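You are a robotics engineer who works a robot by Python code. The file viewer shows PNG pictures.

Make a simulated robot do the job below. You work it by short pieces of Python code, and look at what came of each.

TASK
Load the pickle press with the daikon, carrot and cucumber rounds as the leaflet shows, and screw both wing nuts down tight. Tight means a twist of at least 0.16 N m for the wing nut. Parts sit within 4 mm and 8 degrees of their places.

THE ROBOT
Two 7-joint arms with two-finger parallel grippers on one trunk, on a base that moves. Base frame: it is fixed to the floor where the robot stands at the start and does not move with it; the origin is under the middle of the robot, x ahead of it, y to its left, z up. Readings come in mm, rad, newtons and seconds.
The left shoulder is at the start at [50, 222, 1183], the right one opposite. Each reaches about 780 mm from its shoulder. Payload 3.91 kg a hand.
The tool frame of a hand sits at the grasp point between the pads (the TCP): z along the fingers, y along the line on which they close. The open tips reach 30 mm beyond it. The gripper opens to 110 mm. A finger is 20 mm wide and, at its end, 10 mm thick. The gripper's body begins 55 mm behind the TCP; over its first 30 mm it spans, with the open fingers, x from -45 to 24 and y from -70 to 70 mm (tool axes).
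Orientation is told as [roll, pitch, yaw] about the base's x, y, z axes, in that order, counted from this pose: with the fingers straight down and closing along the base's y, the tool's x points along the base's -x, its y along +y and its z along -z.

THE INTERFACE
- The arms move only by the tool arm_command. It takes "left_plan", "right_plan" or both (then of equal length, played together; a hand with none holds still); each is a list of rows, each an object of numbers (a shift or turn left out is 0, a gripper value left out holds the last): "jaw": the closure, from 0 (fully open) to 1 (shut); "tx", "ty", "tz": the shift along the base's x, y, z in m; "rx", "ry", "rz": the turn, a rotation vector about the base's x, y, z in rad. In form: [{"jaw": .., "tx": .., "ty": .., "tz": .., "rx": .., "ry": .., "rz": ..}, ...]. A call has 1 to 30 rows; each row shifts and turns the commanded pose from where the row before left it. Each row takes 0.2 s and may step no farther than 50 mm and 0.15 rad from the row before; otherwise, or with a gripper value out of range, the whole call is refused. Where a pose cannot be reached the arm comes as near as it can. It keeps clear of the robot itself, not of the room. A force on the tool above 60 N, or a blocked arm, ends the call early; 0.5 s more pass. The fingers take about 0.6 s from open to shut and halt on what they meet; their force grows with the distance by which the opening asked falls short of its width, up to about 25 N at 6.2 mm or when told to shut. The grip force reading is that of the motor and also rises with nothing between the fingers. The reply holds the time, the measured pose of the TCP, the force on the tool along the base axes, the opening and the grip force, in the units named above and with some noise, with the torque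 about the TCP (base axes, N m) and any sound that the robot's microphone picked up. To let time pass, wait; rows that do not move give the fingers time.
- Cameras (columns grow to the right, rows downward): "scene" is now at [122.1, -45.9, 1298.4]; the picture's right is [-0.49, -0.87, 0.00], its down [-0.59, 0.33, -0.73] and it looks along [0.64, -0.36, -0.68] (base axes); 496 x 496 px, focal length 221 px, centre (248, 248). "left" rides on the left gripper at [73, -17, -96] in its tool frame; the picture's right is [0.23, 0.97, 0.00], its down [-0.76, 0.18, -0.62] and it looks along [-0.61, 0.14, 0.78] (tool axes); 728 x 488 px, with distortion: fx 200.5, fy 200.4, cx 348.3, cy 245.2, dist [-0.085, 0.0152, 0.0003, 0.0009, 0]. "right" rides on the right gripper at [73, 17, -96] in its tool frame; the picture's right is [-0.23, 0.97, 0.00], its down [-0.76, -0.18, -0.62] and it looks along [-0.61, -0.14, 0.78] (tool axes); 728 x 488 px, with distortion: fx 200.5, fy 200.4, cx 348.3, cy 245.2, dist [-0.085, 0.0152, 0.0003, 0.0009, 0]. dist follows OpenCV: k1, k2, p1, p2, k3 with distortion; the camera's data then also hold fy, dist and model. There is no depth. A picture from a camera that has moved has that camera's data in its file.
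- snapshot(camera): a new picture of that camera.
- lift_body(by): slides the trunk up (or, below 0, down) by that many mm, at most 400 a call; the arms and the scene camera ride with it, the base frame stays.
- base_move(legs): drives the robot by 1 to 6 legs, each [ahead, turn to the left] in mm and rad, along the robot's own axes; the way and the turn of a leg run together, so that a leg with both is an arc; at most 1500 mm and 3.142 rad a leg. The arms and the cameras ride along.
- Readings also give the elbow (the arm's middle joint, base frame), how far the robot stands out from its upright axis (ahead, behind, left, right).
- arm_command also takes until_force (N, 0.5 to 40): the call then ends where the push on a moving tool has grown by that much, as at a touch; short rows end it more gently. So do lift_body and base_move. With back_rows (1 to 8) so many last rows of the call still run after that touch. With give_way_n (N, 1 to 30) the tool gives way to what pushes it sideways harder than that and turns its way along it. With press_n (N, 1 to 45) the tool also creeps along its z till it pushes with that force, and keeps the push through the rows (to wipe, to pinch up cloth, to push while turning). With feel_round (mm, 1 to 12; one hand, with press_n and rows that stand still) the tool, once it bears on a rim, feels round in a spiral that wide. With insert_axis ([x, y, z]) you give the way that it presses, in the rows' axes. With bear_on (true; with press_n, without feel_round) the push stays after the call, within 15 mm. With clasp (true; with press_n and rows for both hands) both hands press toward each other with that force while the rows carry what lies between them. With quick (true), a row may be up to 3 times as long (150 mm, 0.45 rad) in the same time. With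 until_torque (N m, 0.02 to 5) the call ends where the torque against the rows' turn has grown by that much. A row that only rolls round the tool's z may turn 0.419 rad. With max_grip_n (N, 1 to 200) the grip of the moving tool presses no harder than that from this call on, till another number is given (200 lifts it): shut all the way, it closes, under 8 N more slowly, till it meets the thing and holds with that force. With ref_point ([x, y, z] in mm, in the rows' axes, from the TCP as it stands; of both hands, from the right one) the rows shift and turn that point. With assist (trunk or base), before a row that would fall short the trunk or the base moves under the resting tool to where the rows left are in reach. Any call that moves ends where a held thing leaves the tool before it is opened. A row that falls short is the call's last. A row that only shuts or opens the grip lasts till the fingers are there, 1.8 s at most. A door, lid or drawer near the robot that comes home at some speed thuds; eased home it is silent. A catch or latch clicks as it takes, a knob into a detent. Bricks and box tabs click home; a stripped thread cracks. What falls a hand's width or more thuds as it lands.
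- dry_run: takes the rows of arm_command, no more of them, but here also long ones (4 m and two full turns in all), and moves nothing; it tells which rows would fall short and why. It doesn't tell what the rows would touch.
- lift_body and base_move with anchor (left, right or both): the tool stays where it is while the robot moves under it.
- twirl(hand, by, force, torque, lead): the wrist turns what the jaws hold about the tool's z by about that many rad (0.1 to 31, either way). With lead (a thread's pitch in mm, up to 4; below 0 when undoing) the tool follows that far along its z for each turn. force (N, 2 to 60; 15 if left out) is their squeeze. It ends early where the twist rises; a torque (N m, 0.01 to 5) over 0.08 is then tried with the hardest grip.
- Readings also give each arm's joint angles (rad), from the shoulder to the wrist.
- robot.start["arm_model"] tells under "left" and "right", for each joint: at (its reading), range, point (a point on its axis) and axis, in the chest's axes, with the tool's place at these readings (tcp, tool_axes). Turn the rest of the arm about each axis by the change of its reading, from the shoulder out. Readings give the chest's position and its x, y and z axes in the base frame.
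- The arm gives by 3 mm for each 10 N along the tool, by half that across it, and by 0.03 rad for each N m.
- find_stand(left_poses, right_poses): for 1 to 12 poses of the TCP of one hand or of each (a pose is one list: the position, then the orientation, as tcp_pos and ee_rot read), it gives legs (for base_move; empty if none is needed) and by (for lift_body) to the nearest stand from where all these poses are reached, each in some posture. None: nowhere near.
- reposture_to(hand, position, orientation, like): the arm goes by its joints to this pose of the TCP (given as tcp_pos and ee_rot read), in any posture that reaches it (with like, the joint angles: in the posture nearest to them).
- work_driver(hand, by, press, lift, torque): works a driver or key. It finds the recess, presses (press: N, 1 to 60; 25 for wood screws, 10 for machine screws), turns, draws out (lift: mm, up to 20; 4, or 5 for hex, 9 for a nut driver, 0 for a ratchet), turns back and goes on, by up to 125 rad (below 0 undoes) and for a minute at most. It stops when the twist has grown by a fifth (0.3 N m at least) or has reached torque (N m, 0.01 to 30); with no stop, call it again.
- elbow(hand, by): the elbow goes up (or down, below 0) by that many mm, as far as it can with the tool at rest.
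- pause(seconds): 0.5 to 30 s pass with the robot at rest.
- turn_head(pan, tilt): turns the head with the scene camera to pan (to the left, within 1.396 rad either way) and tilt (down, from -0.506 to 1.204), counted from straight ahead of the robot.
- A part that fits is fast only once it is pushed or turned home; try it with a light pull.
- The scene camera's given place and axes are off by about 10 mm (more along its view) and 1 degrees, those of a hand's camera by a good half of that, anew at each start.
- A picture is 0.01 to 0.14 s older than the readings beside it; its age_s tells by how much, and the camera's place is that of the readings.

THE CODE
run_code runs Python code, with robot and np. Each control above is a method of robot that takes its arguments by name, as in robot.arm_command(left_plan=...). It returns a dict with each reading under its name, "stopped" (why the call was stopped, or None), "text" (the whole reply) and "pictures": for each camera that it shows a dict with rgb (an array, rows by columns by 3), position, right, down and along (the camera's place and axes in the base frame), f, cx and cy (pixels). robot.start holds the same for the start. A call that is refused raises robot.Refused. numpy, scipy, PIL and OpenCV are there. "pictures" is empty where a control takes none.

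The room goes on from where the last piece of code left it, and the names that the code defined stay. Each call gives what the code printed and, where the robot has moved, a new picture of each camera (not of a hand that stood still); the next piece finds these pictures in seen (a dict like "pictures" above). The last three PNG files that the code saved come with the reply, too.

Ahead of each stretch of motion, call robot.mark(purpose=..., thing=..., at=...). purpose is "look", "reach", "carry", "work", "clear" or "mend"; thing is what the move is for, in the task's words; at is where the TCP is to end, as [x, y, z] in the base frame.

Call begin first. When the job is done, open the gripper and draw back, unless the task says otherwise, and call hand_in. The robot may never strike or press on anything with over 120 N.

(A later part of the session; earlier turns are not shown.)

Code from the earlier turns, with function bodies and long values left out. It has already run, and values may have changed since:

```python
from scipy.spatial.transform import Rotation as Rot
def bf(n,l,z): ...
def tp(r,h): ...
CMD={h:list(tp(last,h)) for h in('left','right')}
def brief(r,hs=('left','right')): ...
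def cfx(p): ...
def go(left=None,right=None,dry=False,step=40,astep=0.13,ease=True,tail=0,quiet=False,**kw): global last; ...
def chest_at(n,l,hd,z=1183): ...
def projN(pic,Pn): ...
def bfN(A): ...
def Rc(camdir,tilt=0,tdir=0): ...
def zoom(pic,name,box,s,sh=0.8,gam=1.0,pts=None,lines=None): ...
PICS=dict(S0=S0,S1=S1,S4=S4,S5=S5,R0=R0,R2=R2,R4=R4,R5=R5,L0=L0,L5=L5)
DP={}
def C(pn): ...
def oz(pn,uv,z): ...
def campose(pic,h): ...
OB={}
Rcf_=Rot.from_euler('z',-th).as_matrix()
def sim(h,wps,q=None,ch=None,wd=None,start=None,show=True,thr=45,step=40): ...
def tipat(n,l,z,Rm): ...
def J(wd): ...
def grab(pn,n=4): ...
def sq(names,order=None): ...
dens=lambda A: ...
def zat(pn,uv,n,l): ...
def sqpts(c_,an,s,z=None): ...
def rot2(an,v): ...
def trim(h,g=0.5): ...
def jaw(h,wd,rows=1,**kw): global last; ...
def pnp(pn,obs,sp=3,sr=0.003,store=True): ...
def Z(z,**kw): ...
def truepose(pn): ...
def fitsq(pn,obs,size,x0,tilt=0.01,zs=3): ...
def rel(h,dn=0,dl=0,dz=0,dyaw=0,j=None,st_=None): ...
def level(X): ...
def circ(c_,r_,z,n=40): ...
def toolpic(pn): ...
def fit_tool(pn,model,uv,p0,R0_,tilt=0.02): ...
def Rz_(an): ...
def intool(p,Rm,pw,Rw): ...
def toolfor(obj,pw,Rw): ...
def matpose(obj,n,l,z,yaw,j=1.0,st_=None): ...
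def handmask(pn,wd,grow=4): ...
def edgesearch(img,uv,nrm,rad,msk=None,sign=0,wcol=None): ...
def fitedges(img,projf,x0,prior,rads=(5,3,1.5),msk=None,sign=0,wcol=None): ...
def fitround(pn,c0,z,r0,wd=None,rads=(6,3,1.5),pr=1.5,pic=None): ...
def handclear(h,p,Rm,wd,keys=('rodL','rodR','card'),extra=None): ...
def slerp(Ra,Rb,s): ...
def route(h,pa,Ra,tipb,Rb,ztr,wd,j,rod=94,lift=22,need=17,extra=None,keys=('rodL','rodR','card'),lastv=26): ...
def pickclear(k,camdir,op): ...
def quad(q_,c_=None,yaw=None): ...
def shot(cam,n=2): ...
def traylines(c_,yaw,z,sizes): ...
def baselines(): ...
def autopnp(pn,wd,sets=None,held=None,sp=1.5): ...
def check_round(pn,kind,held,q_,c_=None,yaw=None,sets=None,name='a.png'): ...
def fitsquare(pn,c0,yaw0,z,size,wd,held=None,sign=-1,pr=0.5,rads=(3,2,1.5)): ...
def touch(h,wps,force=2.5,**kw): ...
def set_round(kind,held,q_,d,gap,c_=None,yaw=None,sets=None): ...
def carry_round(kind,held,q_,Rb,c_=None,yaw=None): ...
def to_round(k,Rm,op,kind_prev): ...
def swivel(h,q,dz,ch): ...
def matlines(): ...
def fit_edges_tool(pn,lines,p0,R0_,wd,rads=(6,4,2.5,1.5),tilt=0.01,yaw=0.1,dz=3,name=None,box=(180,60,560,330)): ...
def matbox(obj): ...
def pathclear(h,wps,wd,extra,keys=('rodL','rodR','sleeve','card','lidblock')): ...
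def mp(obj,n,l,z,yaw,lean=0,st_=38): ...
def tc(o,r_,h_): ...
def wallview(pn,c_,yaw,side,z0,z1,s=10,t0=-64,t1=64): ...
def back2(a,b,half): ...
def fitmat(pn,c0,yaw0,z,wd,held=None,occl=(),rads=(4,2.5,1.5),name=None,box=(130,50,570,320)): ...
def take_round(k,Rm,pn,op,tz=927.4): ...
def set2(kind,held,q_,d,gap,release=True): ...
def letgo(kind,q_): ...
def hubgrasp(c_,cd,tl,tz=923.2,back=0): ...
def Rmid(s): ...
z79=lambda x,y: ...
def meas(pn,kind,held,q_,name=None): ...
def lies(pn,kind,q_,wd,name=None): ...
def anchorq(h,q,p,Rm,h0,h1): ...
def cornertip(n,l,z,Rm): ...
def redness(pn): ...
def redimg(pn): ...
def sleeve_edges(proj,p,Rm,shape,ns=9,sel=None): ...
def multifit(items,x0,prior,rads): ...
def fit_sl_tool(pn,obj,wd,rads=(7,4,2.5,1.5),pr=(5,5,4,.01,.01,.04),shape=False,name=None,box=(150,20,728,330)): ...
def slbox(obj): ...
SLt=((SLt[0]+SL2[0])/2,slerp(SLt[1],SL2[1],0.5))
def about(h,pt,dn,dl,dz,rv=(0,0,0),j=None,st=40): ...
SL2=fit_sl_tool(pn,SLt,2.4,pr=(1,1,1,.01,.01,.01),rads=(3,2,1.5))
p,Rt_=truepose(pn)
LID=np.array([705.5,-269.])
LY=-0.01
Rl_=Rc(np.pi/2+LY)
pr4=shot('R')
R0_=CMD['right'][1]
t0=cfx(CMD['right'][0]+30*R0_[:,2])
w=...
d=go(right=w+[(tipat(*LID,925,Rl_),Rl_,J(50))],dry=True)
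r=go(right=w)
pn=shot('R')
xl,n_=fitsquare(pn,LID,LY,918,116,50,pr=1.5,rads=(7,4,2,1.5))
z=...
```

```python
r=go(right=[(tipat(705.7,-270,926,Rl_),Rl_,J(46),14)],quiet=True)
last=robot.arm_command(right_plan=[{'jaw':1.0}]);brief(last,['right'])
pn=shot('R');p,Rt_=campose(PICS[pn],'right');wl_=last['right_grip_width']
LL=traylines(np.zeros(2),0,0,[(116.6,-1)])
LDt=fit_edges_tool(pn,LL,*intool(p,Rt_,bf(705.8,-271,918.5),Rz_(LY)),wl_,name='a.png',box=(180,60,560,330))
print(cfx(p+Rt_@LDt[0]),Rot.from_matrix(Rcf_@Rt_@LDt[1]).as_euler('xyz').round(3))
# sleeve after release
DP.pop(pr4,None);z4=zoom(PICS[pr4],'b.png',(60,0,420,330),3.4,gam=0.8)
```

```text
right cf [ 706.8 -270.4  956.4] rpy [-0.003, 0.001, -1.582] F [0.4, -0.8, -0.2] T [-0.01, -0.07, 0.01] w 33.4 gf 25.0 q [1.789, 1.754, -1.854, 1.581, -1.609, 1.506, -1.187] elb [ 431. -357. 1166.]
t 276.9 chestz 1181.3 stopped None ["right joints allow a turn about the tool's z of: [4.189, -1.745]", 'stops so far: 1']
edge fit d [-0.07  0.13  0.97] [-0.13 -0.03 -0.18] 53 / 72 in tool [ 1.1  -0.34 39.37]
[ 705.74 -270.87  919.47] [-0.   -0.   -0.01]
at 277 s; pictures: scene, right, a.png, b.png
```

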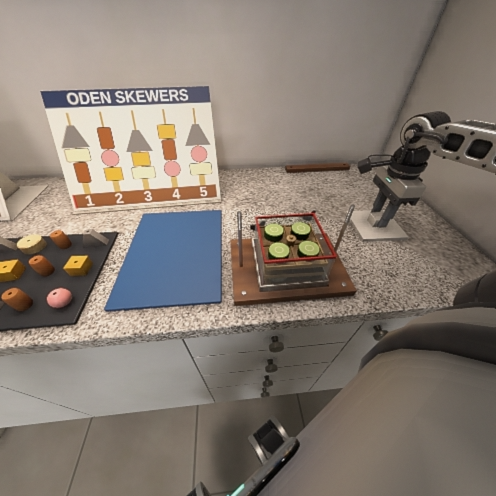

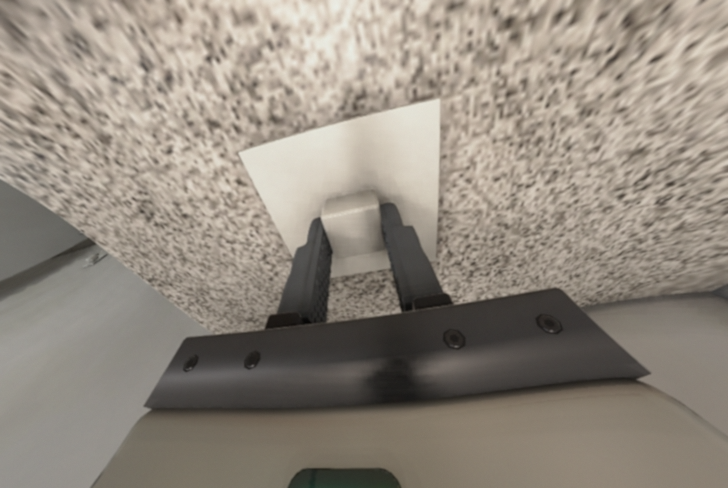

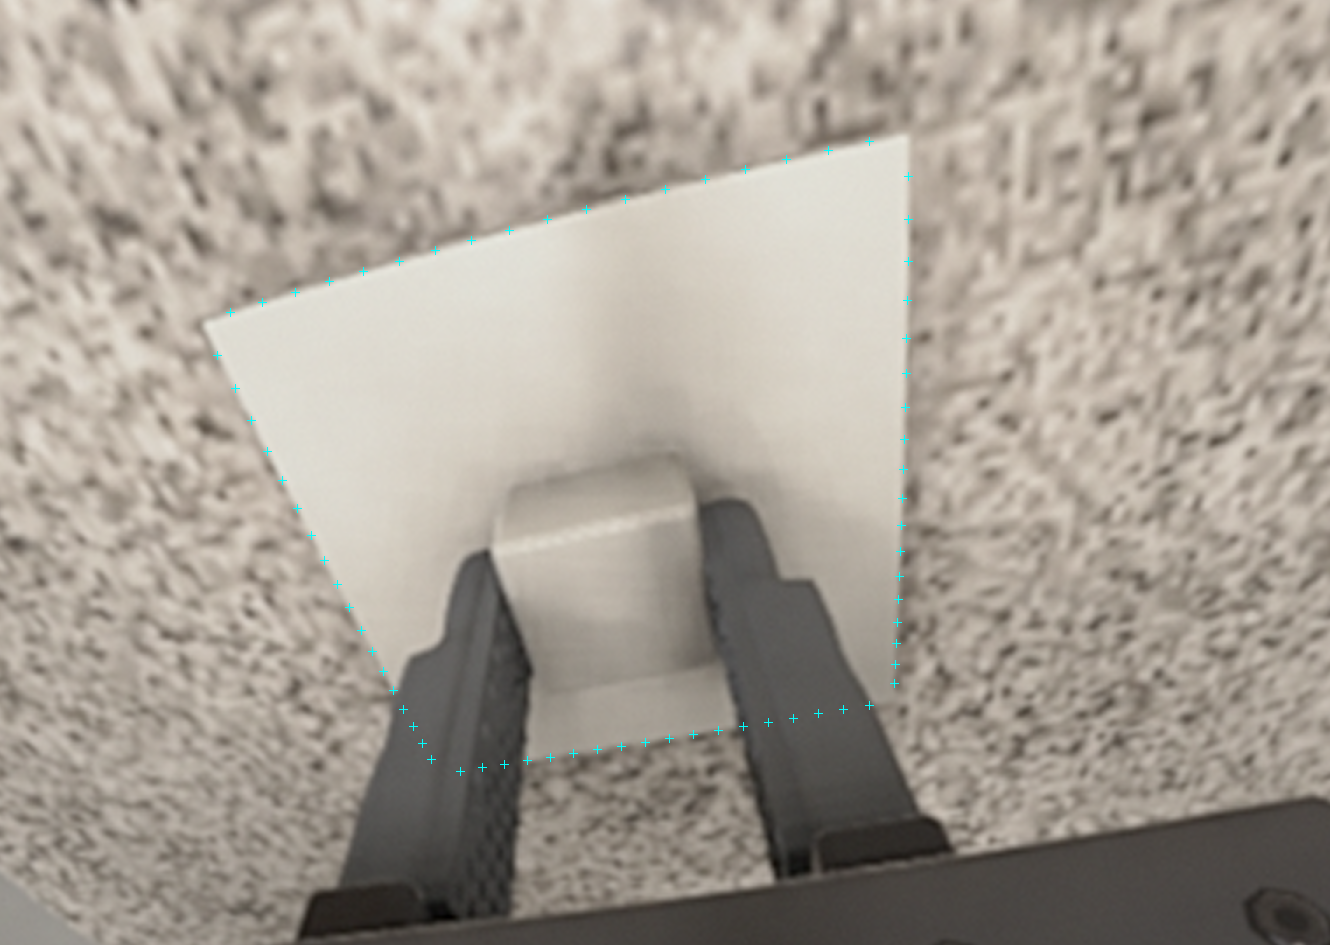

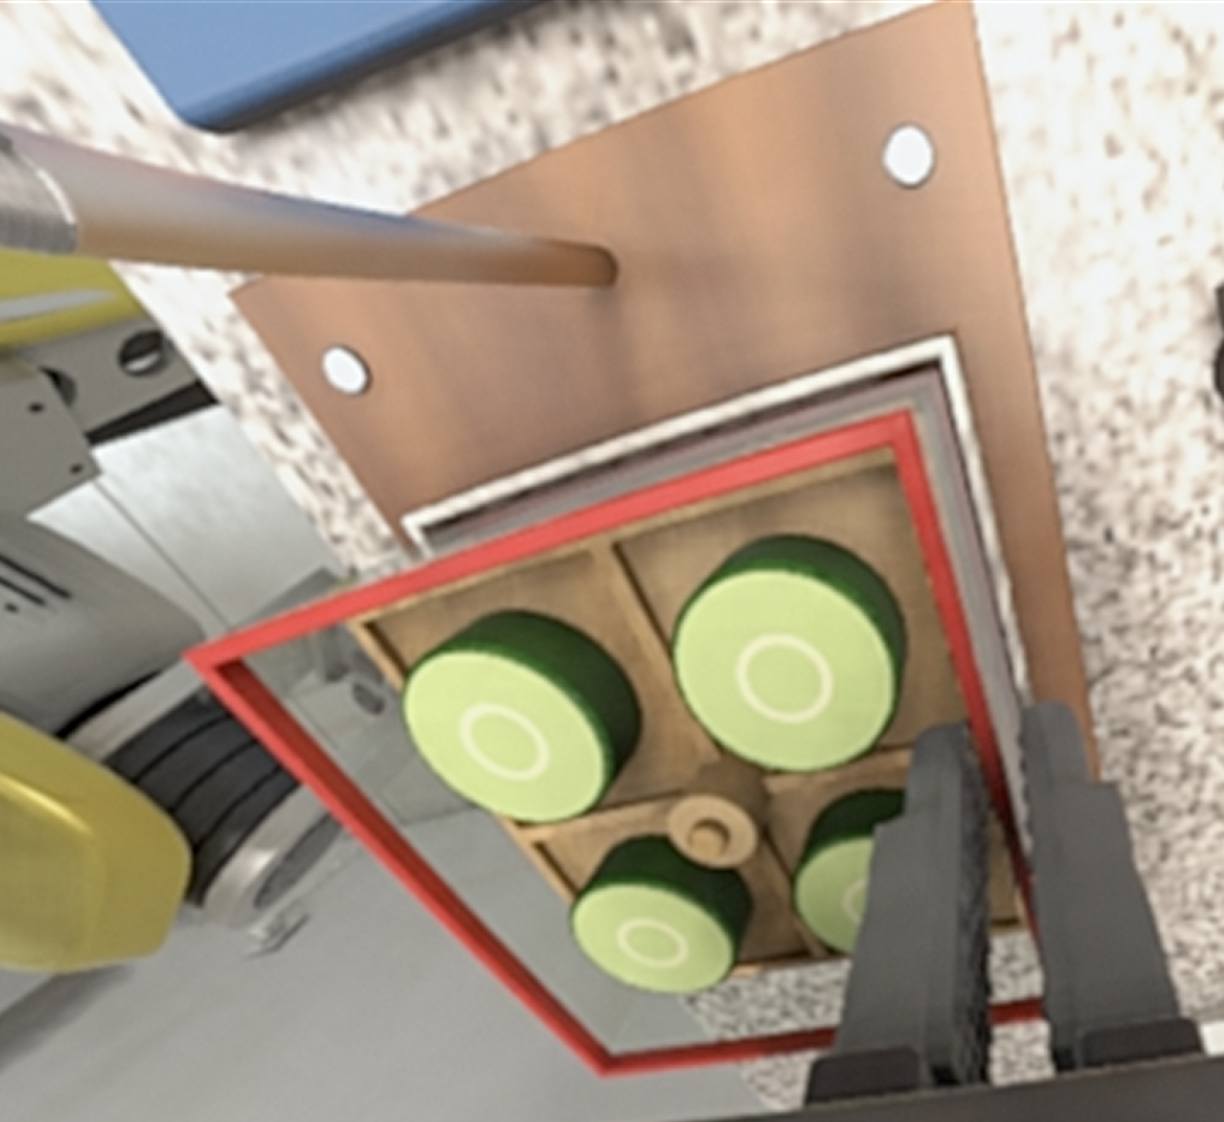

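```python
pnp(pr4,Z(z4,sFL=(347,369),sBL=(908,155),bFL=(229,291),bBL=(969,-6)),store=False)
S4=fit_sl_tool(pr4,SLt,9,pr=(2,2,1,.01,.01,.01),rads=(3,2,1.5));p,Rt_=truepose(pr4)
print('top',cfx(p+Rt_@S4[0]),(Rot.from_matrix(Rcf_@Rt_@S4[1]@Rot.from_euler('z',np.pi).as_matrix()).as_euler('xyz')*1000).round(0))
OB.pop('lidblock',None)
OB['sleeve']=(np.vstack([dens(sqpts(np.array([581.1,-5.3,zz]),0.03,126)) for zz in(1009.5,985,960)]),1)
def ldbox(obj): return [('lid',obj[0]+obj[1]@[0,0,-5],np.array([58.3,58.3,5]),obj[1])]
wd_=[mp(LDt,706,-270,940,LY,0,20),mp(LDt,706,-235,1000,0),mp(LDt,700,-150,1034,0.01),mp(LDt,682,-60,1038,0.025),mp(LDt,645,-14,1038,0.03),mp(LDt,598,-5.5,1035,0.031,0,30),mp(LDt,581.1,-5.3,1026,0.031,0,14)]
print(pathclear('right',wd_,33,ldbox(LDt),('rodL','rodR')),pathclear('right',wd_[:-1],33,ldbox(LDt),('sleeve',)));sim('right',wd_,thr=45);d=go(right=wd_,dry=True);assert 'short' not in d['text']
robot.mark(purpose='carry',thing='press plate',at=[float(v) for v in mp(LDt,581.1,-5.3,1007,0.031)[0]])
r=go(right=wd_,tail=2);pn=shot('R');ps=shot('S')
z=zoom(PICS[pn],'a.png',(170,30,520,320),3.7,gam=0.9)
zs=zoom(PICS[ps],'b.png',(225,160,375,310),8,gam=0.8)
```

```text
R130 dp [-0.06  0.54  1.73] [ 0.   -0.08  0.18] res {'sFL': 0.4, 'sBL': 0.3, 'bFL': 0.4, 'bBL': 0.3}
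sleeve fit d [ 0.17 -0.01  0.21] [-0.47  0.49 -0.18] [] 44 / 58
top [ 581.31   -5.6  1009.99] [ 0. -5. 29.]
22.8 14.5
right 14 rows; q [ 1.85  1.33 -1.59  2.23 -1.36  1.73 -0.15] elb [ 529. -287. 1206.] maxerr 0.0 {'sleeve': (37, 'tip', 9)}
14 rows: every row is in reach
right cf [ 583.    -6.5 1063.2] rpy [-0.001, 0.007, -1.534] F [-0.4, -0.3, -1.2] T [0.02, 0.0, 0.0] w 33.4 gf 25.6 q [1.909, 1.337, -1.669, 2.225, -1.363, 1.7, -0.168] elb [ 527. -287. 1212.]
t 280.2 chestz 1183.2 stopped None ["right joints allow a turn about the tool's z of: [3.142, -2.793]", 'stops so far: 1']
at 280 s; pictures: scene, right, a.png, b.png
```

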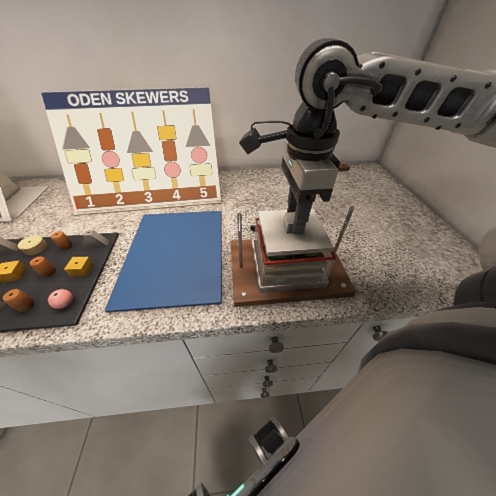

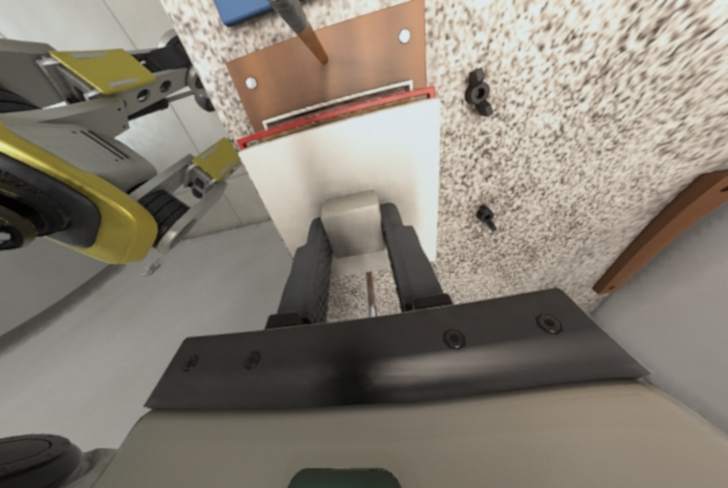

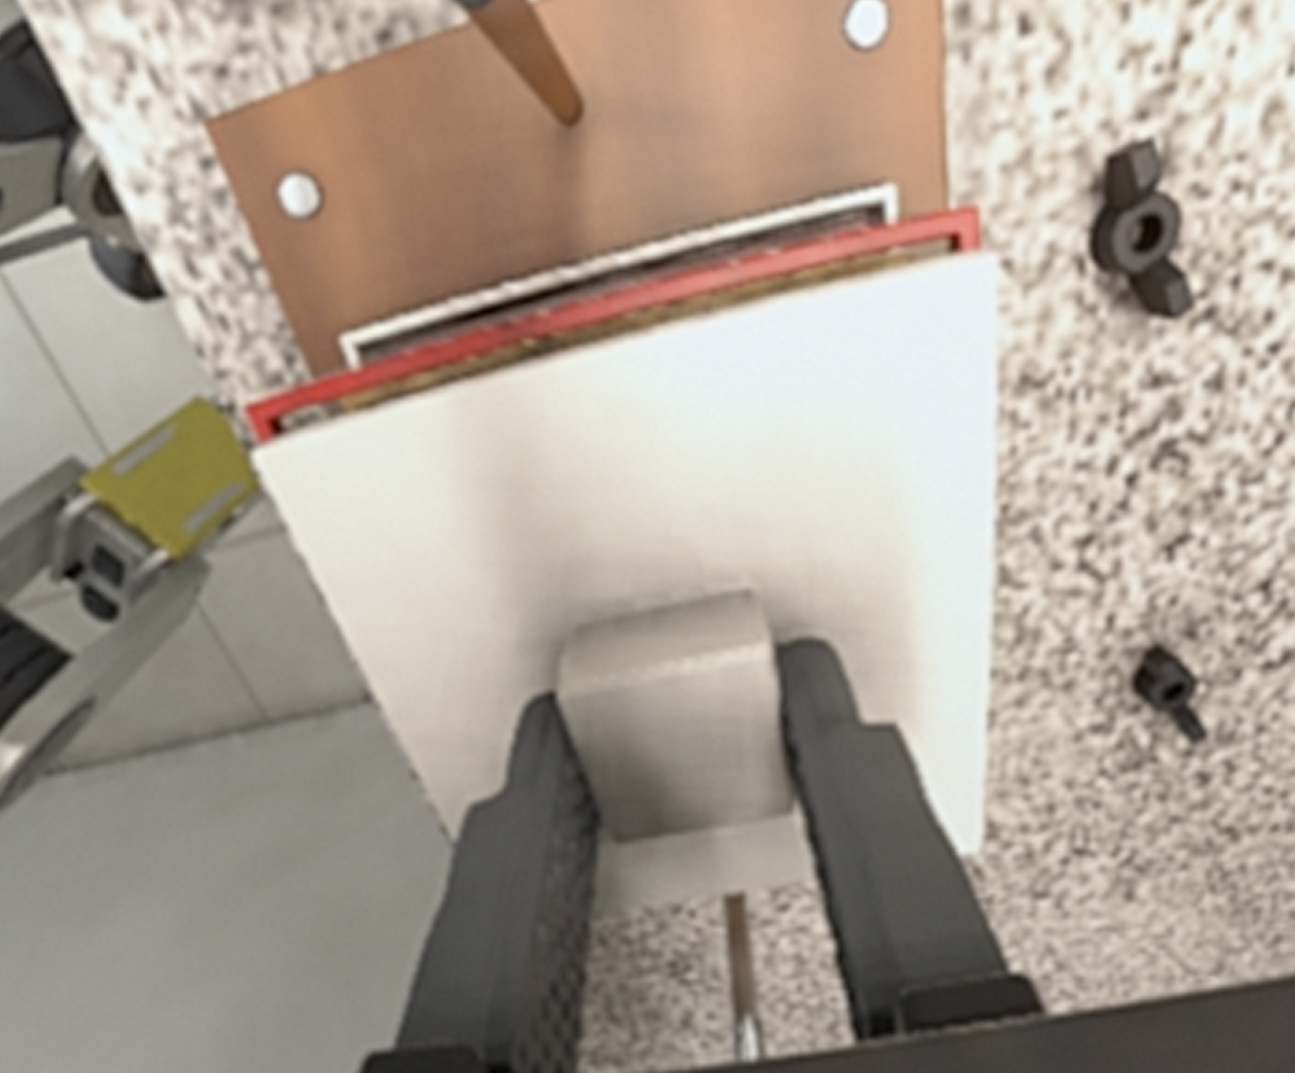

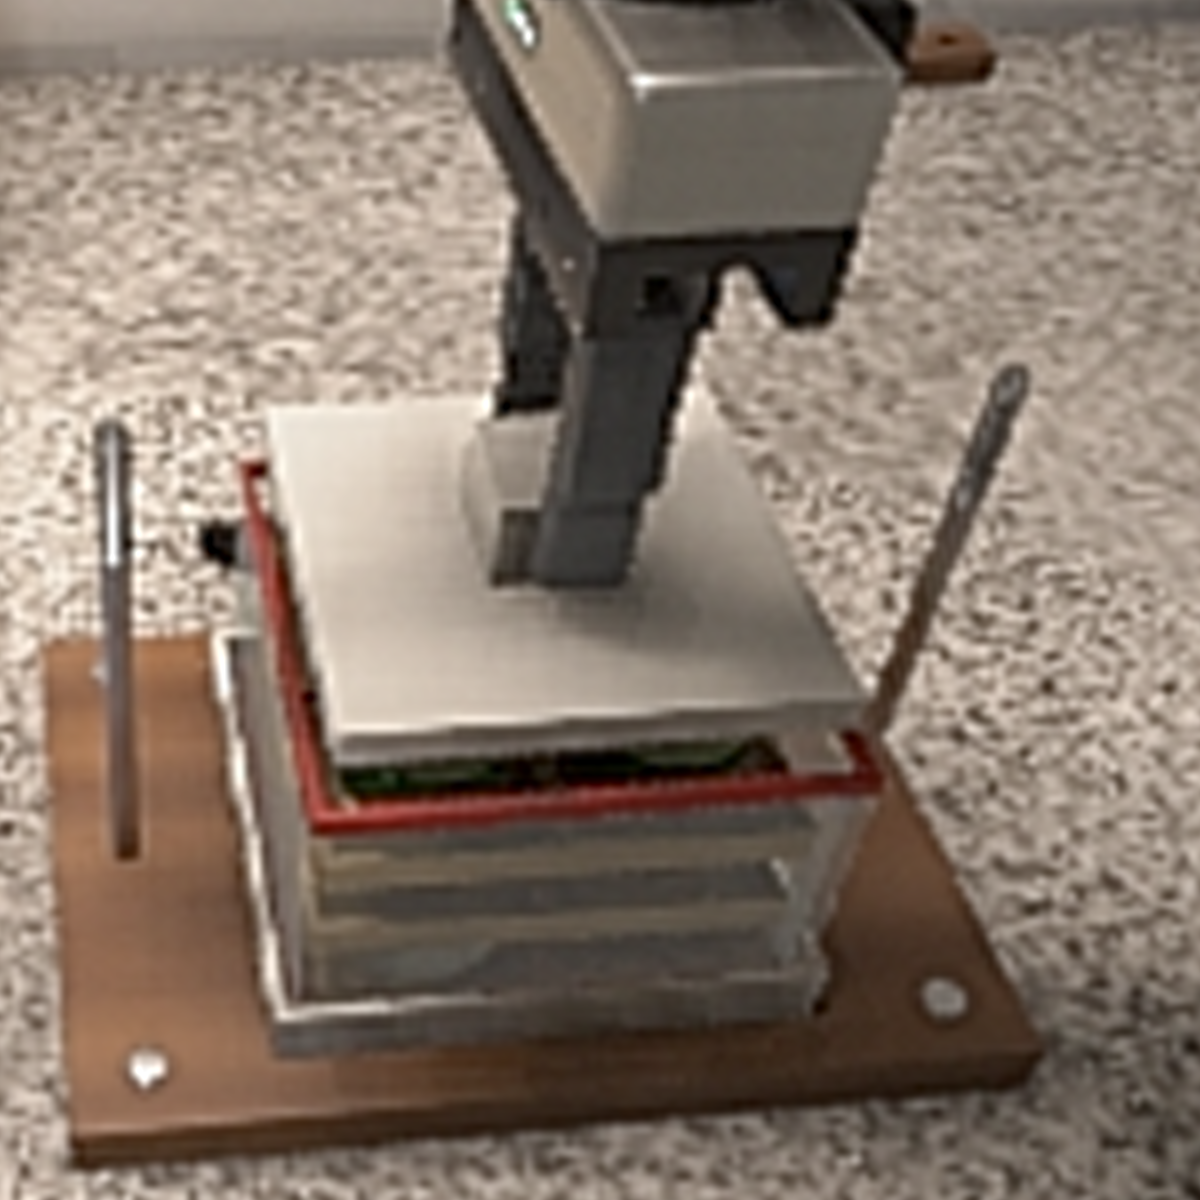

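```python
pnp(pn,Z(z,sFL=(298,194),sBL=(866,21),bFL=(206,123)),store=False)
LD2=fit_edges_tool(pn,LL,*LDt,33.4,rads=(3,2,1.5));p,Rt_=truepose(pn)
for o in(LDt,LD2): print('lid',cfx(p+Rt_@o[0]),(Rot.from_matrix(Rcf_@Rt_@o[1]).as_euler('xyz')*1000).round(0))
zl=cfx(p+Rt_@LD2[0])[2]
def left2(a,b,half):
    a=np.array(a)[:2];b=np.array(b)[:2];v=b-a;yaw=np.arctan2(v[1],v[0]);return ((a+b)/2-rot2(yaw,(0,half))).round(2),round(yaw,3),round(np.linalg.norm(v),1)
print('lid',left2(oz(pn,z(250,451),zl),oz(pn,z(999,250),zl),58.3))
print('sleeve outer',left2(oz(pn,z(245,409),1009.7),oz(pn,z(978,206),1009.7),63),'inner',left2(oz(pn,z(268,420),1009.7),oz(pn,z(962,233),1009.7),60.3))
print('tray',left2(oz(pn,z(339,337),941.1),oz(pn,z(896,183),941.1),67.8))
```

```text
R133 dp [-0.07  0.23  1.02] [0.02 0.02 0.02] res {'sFL': 0.5, 'sBL': 0.0, 'bFL': 0.4}
edge fit d [-0.08  0.66  0.32] [-0.13 -0.12  0.09] 51 / 72 in tool [ 1.76 -0.42 39.05]
lid [ 582.44   -6.06 1025.28] [ 3. -2. 32.]
lid [ 582.34   -5.4  1025.61] [ 1. -4. 33.]
lid (array([582.75,  -6.07]), np.float64(0.033), np.float64(116.6))
sleeve outer (array([580.91,  -5.57]), np.float64(0.032), np.float64(125.3)) inner (array([581.06,  -5.82]), np.float64(0.029), np.float64(119.7))
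tray (array([580.54,  -4.73]), np.float64(0.027), np.float64(136.5))
at 280 s; pictures: none, as the robot has not moved
```

```python
z0=CMD['right'][0][2];m0=tp(last,'right')[0][2]
r=touch('right',[rel('right',-1.3,0.2,-4,-0.002,None,4),rel('right',-1.3,0.2,-25,-0.002,None,5)],3.5);print('sank',z0-CMD['right'][0][2],m0-tp(r,'right')[0][2],bool(r['stopped']));brief(r,['right'])
pn=shot('R');ps=shot('S')
z=zoom(PICS[pn],'a.png',(170,0,520,300),3.7,gam=0.9)
zs=zoom(PICS[ps],'b.png',(225,160,375,310),8,gam=0.8)
```

```text
sank 19.252126241299038 16.90000000000009 True
right cf [ 581.3   -7.1 1046.3] rpy [-0.003, 0.005, -1.534] F [0.0, 0.2, 0.3] T [-0.05, 0.03, -0.02] w 33.4 gf 25.4 q [1.864, 1.346, -1.686, 2.246, -1.408, 1.658, -0.162] elb [ 526. -290. 1206.]
t 282.0 chestz 1183.2 stopped stopped in row 6 (right hand): the force on the tool changed by as much as was asked; the commanded pose now lies on the row's line, as far along as the tool got ["right joints allow a turn about the tool's z of: [3.142, -2.793]", 'stops so far: 1', "stopped in row 6 (right hand): the force on the tool changed by as much as was asked; the commanded pose now lies on the row's line, as far along as the tool got"]
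at 282 s; pictures: scene, right, a.png, b.png
```

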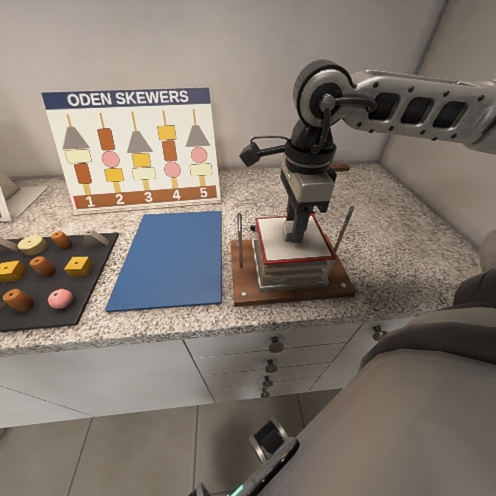

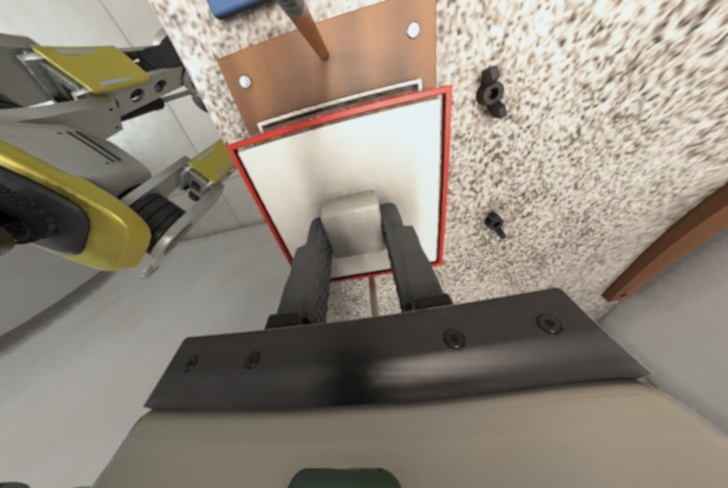

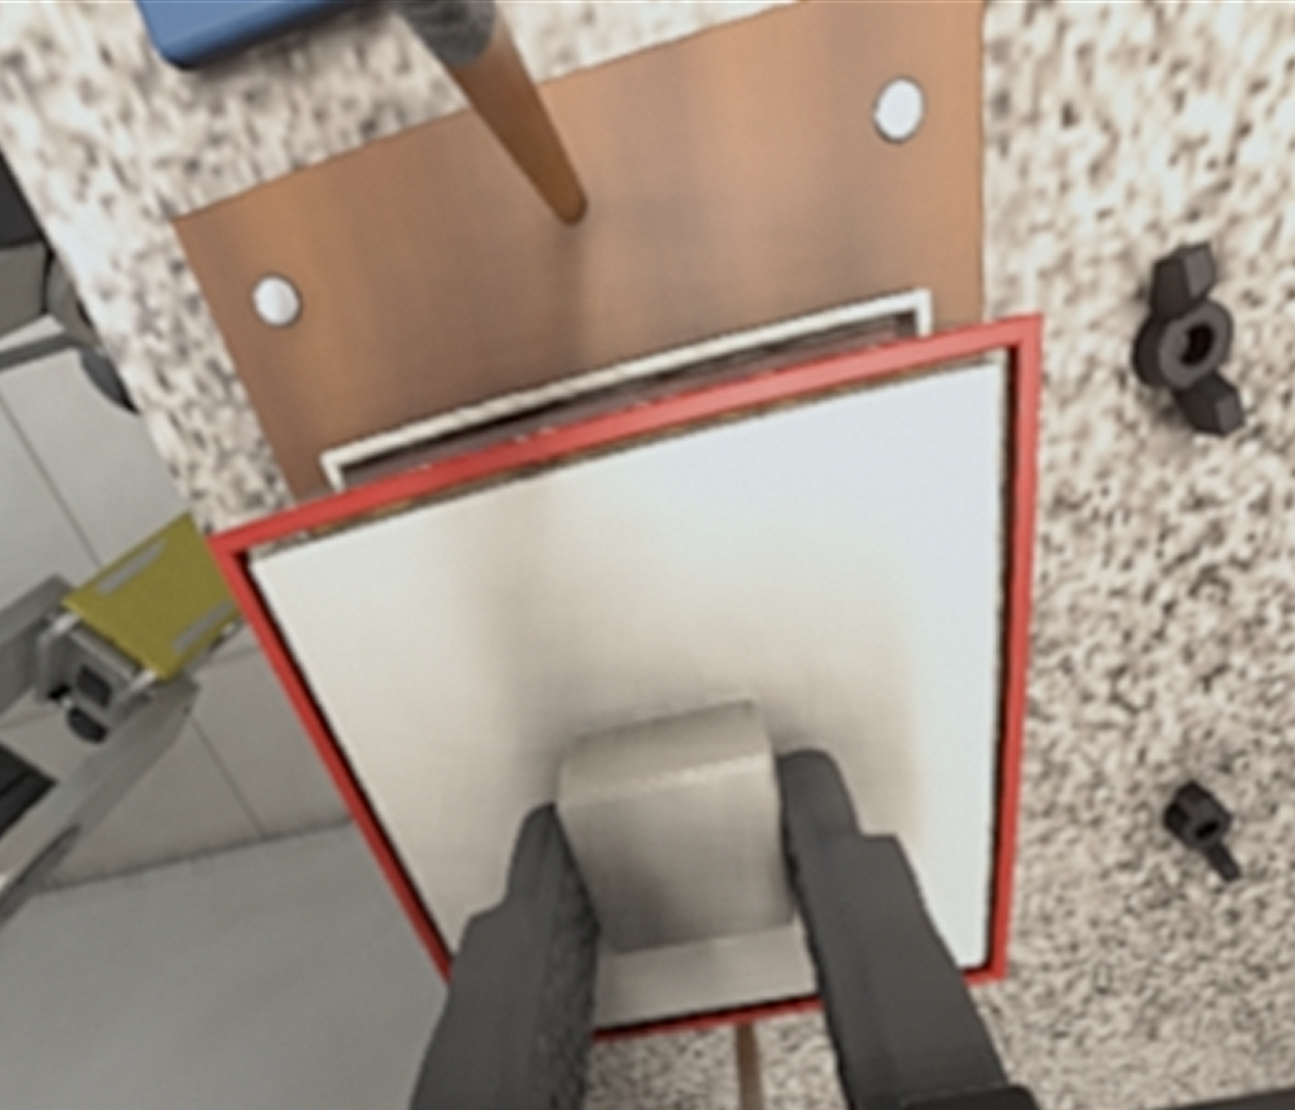

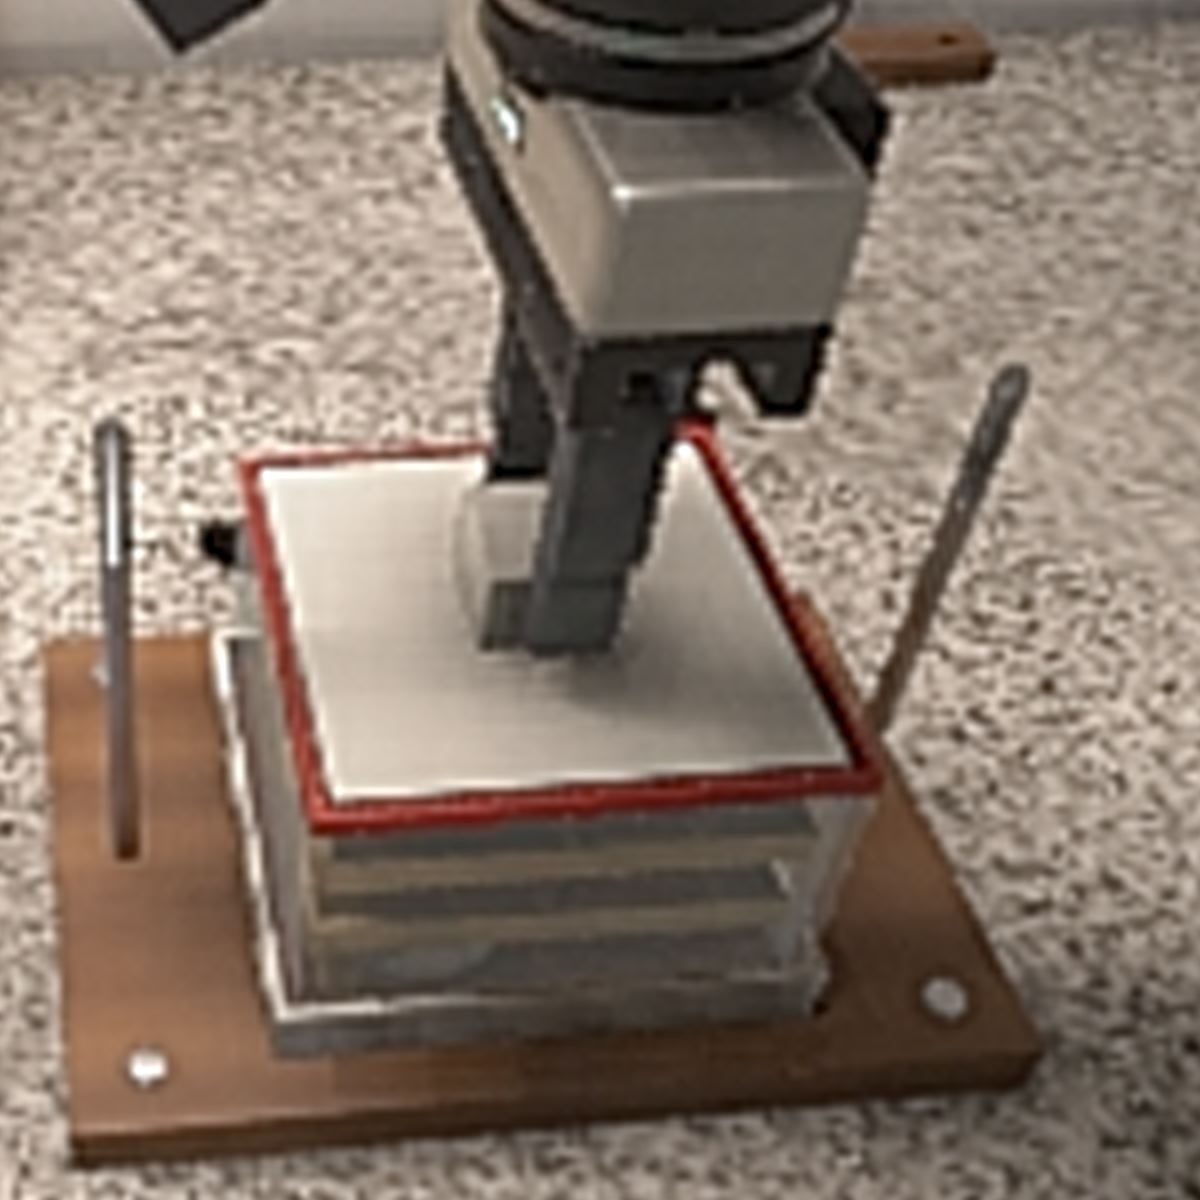

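```python
pnp(pn,Z(z,sFL=(277,301),sBL=(899,110),bFL=(172,221)),store=False)
p,Rt_=truepose(pn);o=((LDt[0]+LD2[0])/2,LDt[1]);print('lid',cfx(p+Rt_@o[0]),(Rot.from_matrix(Rcf_@Rt_@o[1]).as_euler('xyz')*1000).round(0))
tpic=toolpic(pn)
Sx=intool(p,Rt_,bf(581.1,-5.6,1009.7),Rz_(0.03));Sx=fit_sl_tool(pn,Sx,33.4,pr=(2,2,3,.003,.003,.01),rads=(3,2,1.5),name='a.png',box=(170,0,520,300))
print('sleeve',cfx(p+Rt_@Sx[0]))
for k,zt in(('R131',None),): print(cfx(campose(PICS[k],'right')[0]))
print(cfx(campose(PICS[pn],'right')[0]),cfx(campose(PICS['R132'],'right')[0]))
```

```text
R135 dp [0.25 0.53 0.5 ] [ 0.   -0.01  0.07] res {'sFL': 0.1, 'sBL': 0.1, 'bFL': 0.2}
lid [ 580.08   -5.17 1007.14] [ 1. -3. 33.]
sleeve fit d [-0.61 -0.12 -0.57] [ 0.01 -0.01 -0.22] [] 27 / 33
sleeve [ 580.49   -5.74 1009.13]
[ 705.85 -272.21  991.94]
[ 580.21   -7.31 1045.84] [ 706.19 -272.04  958.83]
at 282 s; pictures: a.png
```

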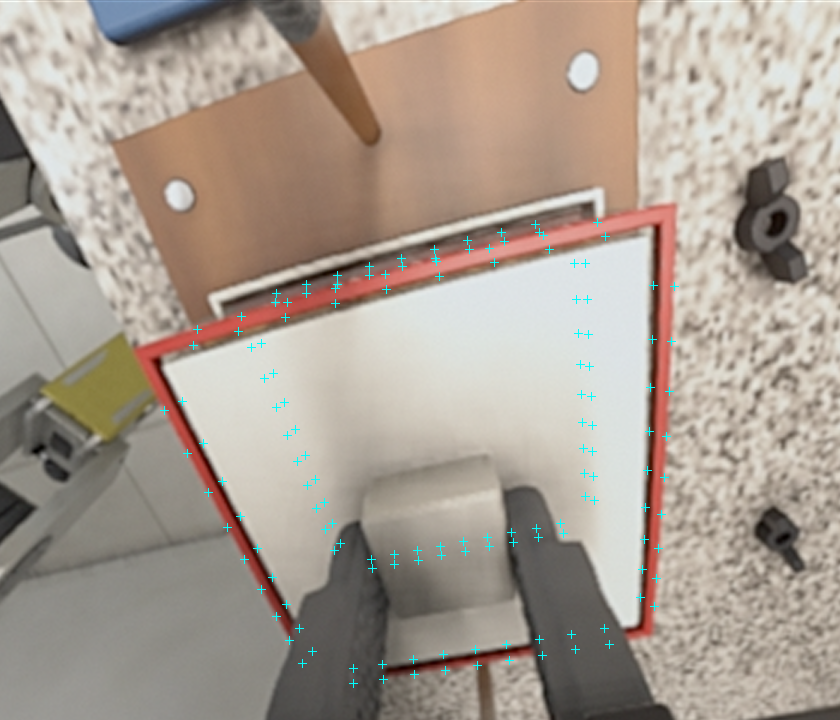

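```python
print([k for k in PICS if k[0]=='R'][-16:])
zb=zoom(PICS['R123'],'a.png',(510,0,660,250),4.5,gam=0.8)
zc=zoom(PICS['L87'],'b.png',(480,0,728,80),5,gam=0.7)
ps=shot('S');zd=zoom(PICS[ps],'c.png',(270,145,400,195),10,gam=0.8)
```

```text
['R92', 'R95', 'R117', 'R119', 'R121', 'R122', 'R123', 'R124', 'R126', 'R128', 'R129', 'R130', 'R131', 'R132', 'R133', 'R135']
at 282 s; pictures: a.png, b.png, c.png
```

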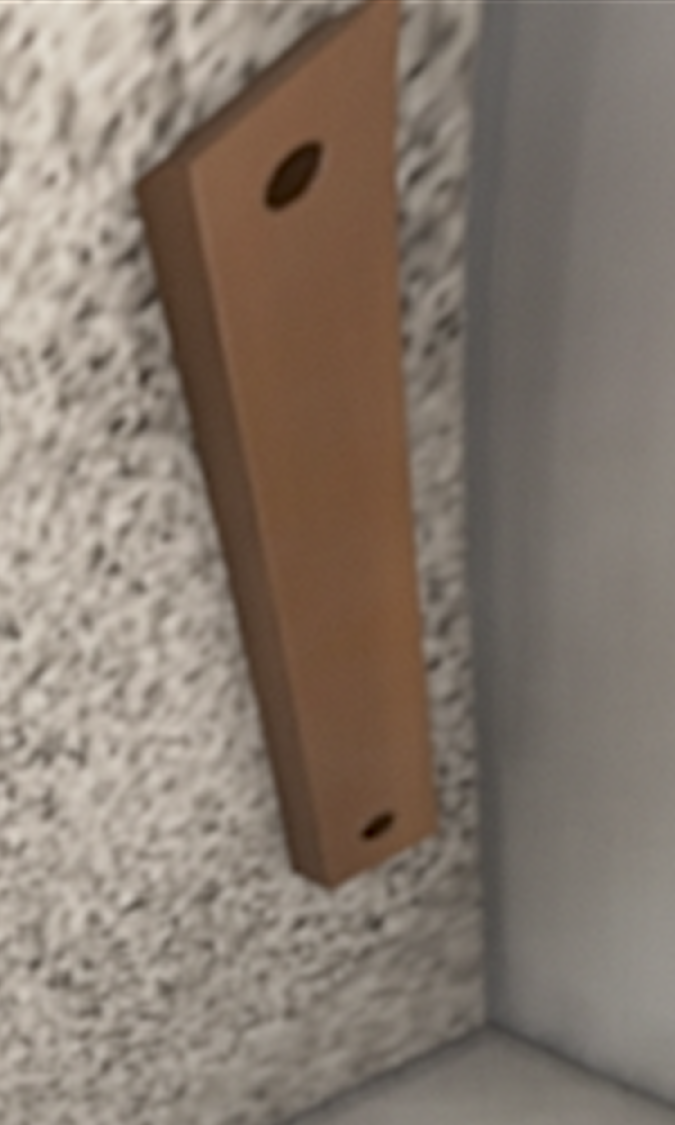

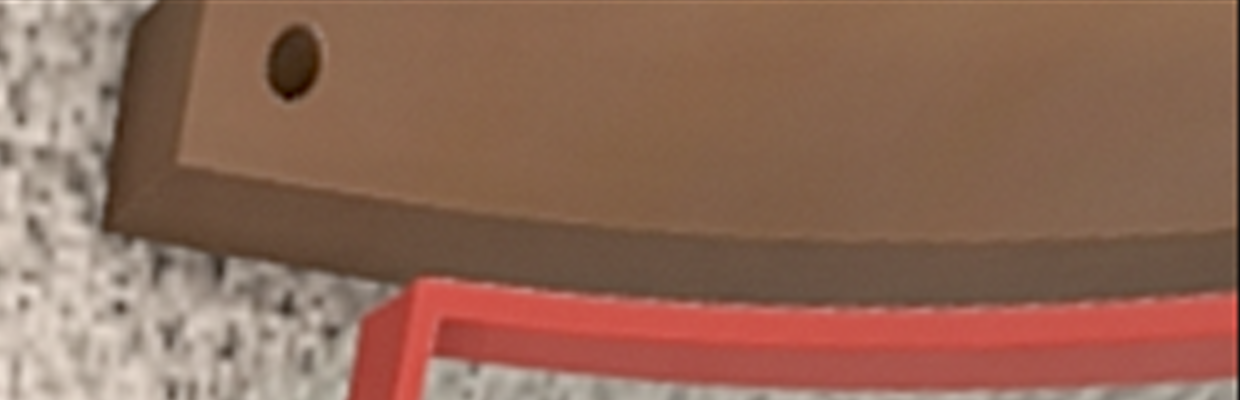

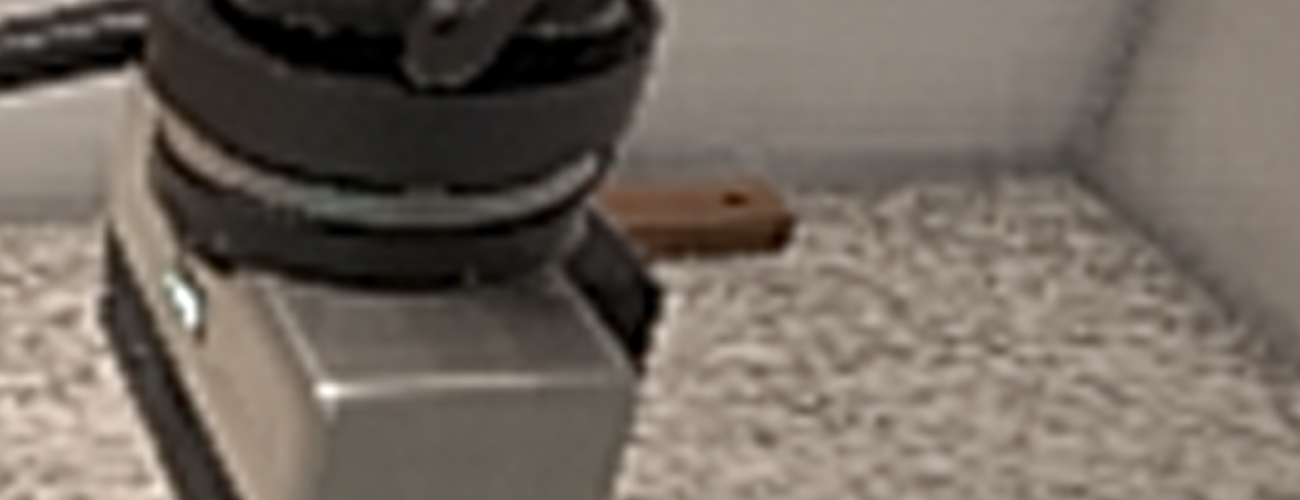

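```python
k='R123'
print('holes',oz(k,zb(293,176),926),oz(k,zb(378,826),926),'L87',oz('L87',zc(294,63),926.5))
print('top FL,FR,BR',oz(k,zb(190,163),926),oz(k,zb(332,890),926),oz(k,zb(436,830),926),'backedge',oz(k,zb(399,100),926),'bot',oz(k,zb(135,188),910),oz(k,zb(292,869),910))
print('L87 top FL',oz('L87',zc(178,162),926.5),'bot',oz('L87',zc(104,231),910.5))
print('wall',[oz(k,zb(*u),910)[:2] for u in((478,30),(466,300),(473,700),(489,1022),(290,1122))])
OB['stack']=(np.array([[581+a,-5.5+b,1032.] for a in(-17,0,17) for b in(-17,0,17)]),1)
qr=np.array(last['right_joint angles']);R0_=CMD['right'][1];t0=cfx(CMD['right'][0]+30*R0_[:,2]);print(t0)
for HD in(0.54,0.62,0.72):
 for td,tl in((0.03,1.0),(0.03,1.12),(-0.15,1.0)):
    ch=chest_at(149,81,HD);Rd=Rc(td,tl,td);Rm1=Rc(0.7,tl*.35,0.0);Rm2=Rc(0.2,tl*.8,td)
    q0=anchorq('right',qr,*CMD['right'],0.54,HD)
    w=[(tipat(t0[0],t0[1],1045,R0_),R0_,J(50)),(tipat(740,-60,1050,Rm1),Rm1,J(60)),(cornertip(900,-150,1010,Rm2),Rm2,J(70)),(cornertip(1030,-208,950,Rd),Rd,J(70)),(cornertip(1036,-211,926,Rd),Rd,J(70))]
    print(HD,td,tl,end=' ');q3=sim('right',w,q=q0,ch=ch,thr=45)
```

```text
holes [1032.4 -108.3  926. ] [1038.9 -306.9  926. ] L87 [1034.3 -111.4  926.5]
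top FL,FR,BR [1016.1  -90.9  926. ] [1024.5 -324.3  926. ] [1054.4 -322.1  926. ] backedge [1048.1 -109.9  926. ] bot [1017.1  -93.   910. ] [1025.  -324.1  910. ]
L87 top FL [1018.1  -93.9  926.5] bot [1019.1  -95.5  910.5]
wall [array([1071.6, -115.8]), array([1074. , -169.9]), array([1077.8, -294.7]), array([1084.6, -464.6]), array([1011.9, -470.4])]
[ 580.21   -6.22 1016.11]
0.54 0.03 1.0 right 19 rows; q [ 1.22  0.96 -1.43  0.43 -1.41  0.33 -0.13] elb [ 577. -193. 1122.] maxerr 0.0 {'rodR': (30, 'elbow', 18), 'sleeve': (31, 'tip', 5), 'stack': (9, 'tip', 0), 'wallB': (32, 'tip', 18), 'counter': (31, 'body', 18)}
0.54 0.03 1.12 right 19 rows; q [ 1.28  1.03 -1.78  0.57 -1.42  0.08  0.16] elb [ 571. -210. 1130.] maxerr 0.0 {'sleeve': (30, 'tip', 5), 'stack': (9, 'tip', 0), 'wallB': (34, 'tip', 18), 'counter': (21, 'body', 18)}
0.54 -0.15 1.0 right 19 rows; q [ 1.27  0.96 -1.57  0.52 -2.03  0.37  0.69] elb [ 579. -190. 1128.] maxerr 0.0 {'rodR': (31, 'elbow', 18), 'sleeve': (31, 'tip', 5), 'stack': (9, 'tip', 0), 'wallB': (27, 'tip', 18), 'counter': (31, 'body', 18)}
0.62 0.03 1.0 right 19 rows; q [ 1.21  1.14 -1.56  0.59 -1.42  0.28  0.03] elb [ 579. -208. 1134.] maxerr 0.0 {'sleeve': (31, 'tip', 5), 'stack': (9, 'tip', 0), 'wallB': (32, 'tip', 18), 'counter': (31, 'body', 18)}
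0.62 0.03 1.12 right 19 rows; q [ 1.3   1.18 -1.88  0.69 -2.07  0.04  0.9 ] elb [ 576. -216. 1143.] maxerr 0.0 {'sleeve': (30, 'tip', 5), 'stack': (9, 'tip', 0), 'wallB': (34, 'tip', 18), 'counter': (21, 'body', 18)}
0.62 -0.15 1.0 right 19 rows; q [ 1.26  1.13 -1.62  0.67 -2.11  0.37  0.85] elb [ 583. -202. 1137.] maxerr 0.0 {'sleeve': (31, 'tip', 5), 'stack': (9, 'tip', 0), 'wallB': (27, 'tip', 18), 'counter': (31, 'body', 18)}
0.72 0.03 1.0 right 19 rows; q [ 1.18  1.33 -1.63  0.71 -1.37  0.22  0.09] elb [ 583. -211. 1147.] maxerr 0.0 {'sleeve': (31, 'tip', 5), 'stack': (9, 'tip', 0), 'wallB': (32, 'tip', 18), 'counter': (31, 'body', 18)}
0.72 0.03 1.12 right 19 rows; q [ 1.14  1.36 -1.69  0.79 -2.49  0.05  1.28] elb [ 578. -220. 1147.] maxerr 0.0 {'sleeve': (30, 'tip', 5), 'stack': (9, 'tip', 0), 'wallB': (34, 'tip', 18), 'counter': (21, 'body', 18)}
0.72 -0.15 1.0 right 19 rows; q [ 1.2   1.31 -1.62  0.78 -2.17  0.35  0.96] elb [ 586. -207. 1148.] maxerr 0.0 {'sleeve': (31, 'tip', 5), 'stack': (9, 'tip', 0), 'wallB': (27, 'tip', 18), 'counter': (31, 'body', 18)}
at 282 s; pictures: none, as the robot has not moved
```

```python
BAR=np.array([1035.5,-208.5]);BY=0.033;tl=1.03
Rd=Rc(BY,tl,BY);Rm1=Rc(0.85,tl*.3,0.0);Rm2=Rc(0.25,tl*.75,BY)
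w=[(tipat(t0[0],t0[1],1046,R0_),R0_,None,20),(tipat(640,-18,1056,Rc(1.35,.08,0)),Rc(1.35,.08,0),J(48)),(tipat(750,-70,1050,Rm1),Rm1,J(56)),(cornertip(890,-155,1010,Rm2),Rm2,J(60)),(cornertip(1008,-208,955,Rd),Rd,J(60))]
sim('right',w,thr=45,wd=42);d=go(right=w+[(cornertip(1034,-208.5,925,Rd),Rd,J(60))],dry=True,astep=0.14);assert 'short' not in d['text']
robot.mark(purpose='clear',thing='press plate',at=w[0][0].tolist())
last=robot.arm_command(right_plan=[{'jaw':J(42)}]);pr5=shot('R')
robot.mark(purpose='reach',thing='bar',at=cornertip(1034,-208.5,926,Rd).tolist())
r=go(right=w,astep=0.14);pn=shot('R');ps=shot('S')
z=zoom(PICS[pn],'a.png',(130,80,600,330),2.8,gam=0.8)
```

```text
right 18 rows; q [ 1.4   1.21 -1.75  0.92 -2.02  0.3   0.69] elb [ 552. -258. 1159.] maxerr 0.0 {'sleeve': (35, 'tip', 0), 'stack': (3, 'tip', 0)}
19 rows: every row is in reach
right cf [ 987.7 -208.7  981.8] rpy [-0.005, 1.029, 3.173] F [0.4, -0.2, -0.2] T [-0.01, 0.01, -0.04] w 59.4 gf 0.0 q [1.442, 1.21, -1.805, 0.916, -1.981, 0.288, 0.677] elb [ 552. -259. 1162.]
t 286.5 chestz 1184.0 stopped None ["right joints allow a turn about the tool's z of: [2.443, -4.189]", 'stops so far: 1']
at 287 s; pictures: scene, right, a.png
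```

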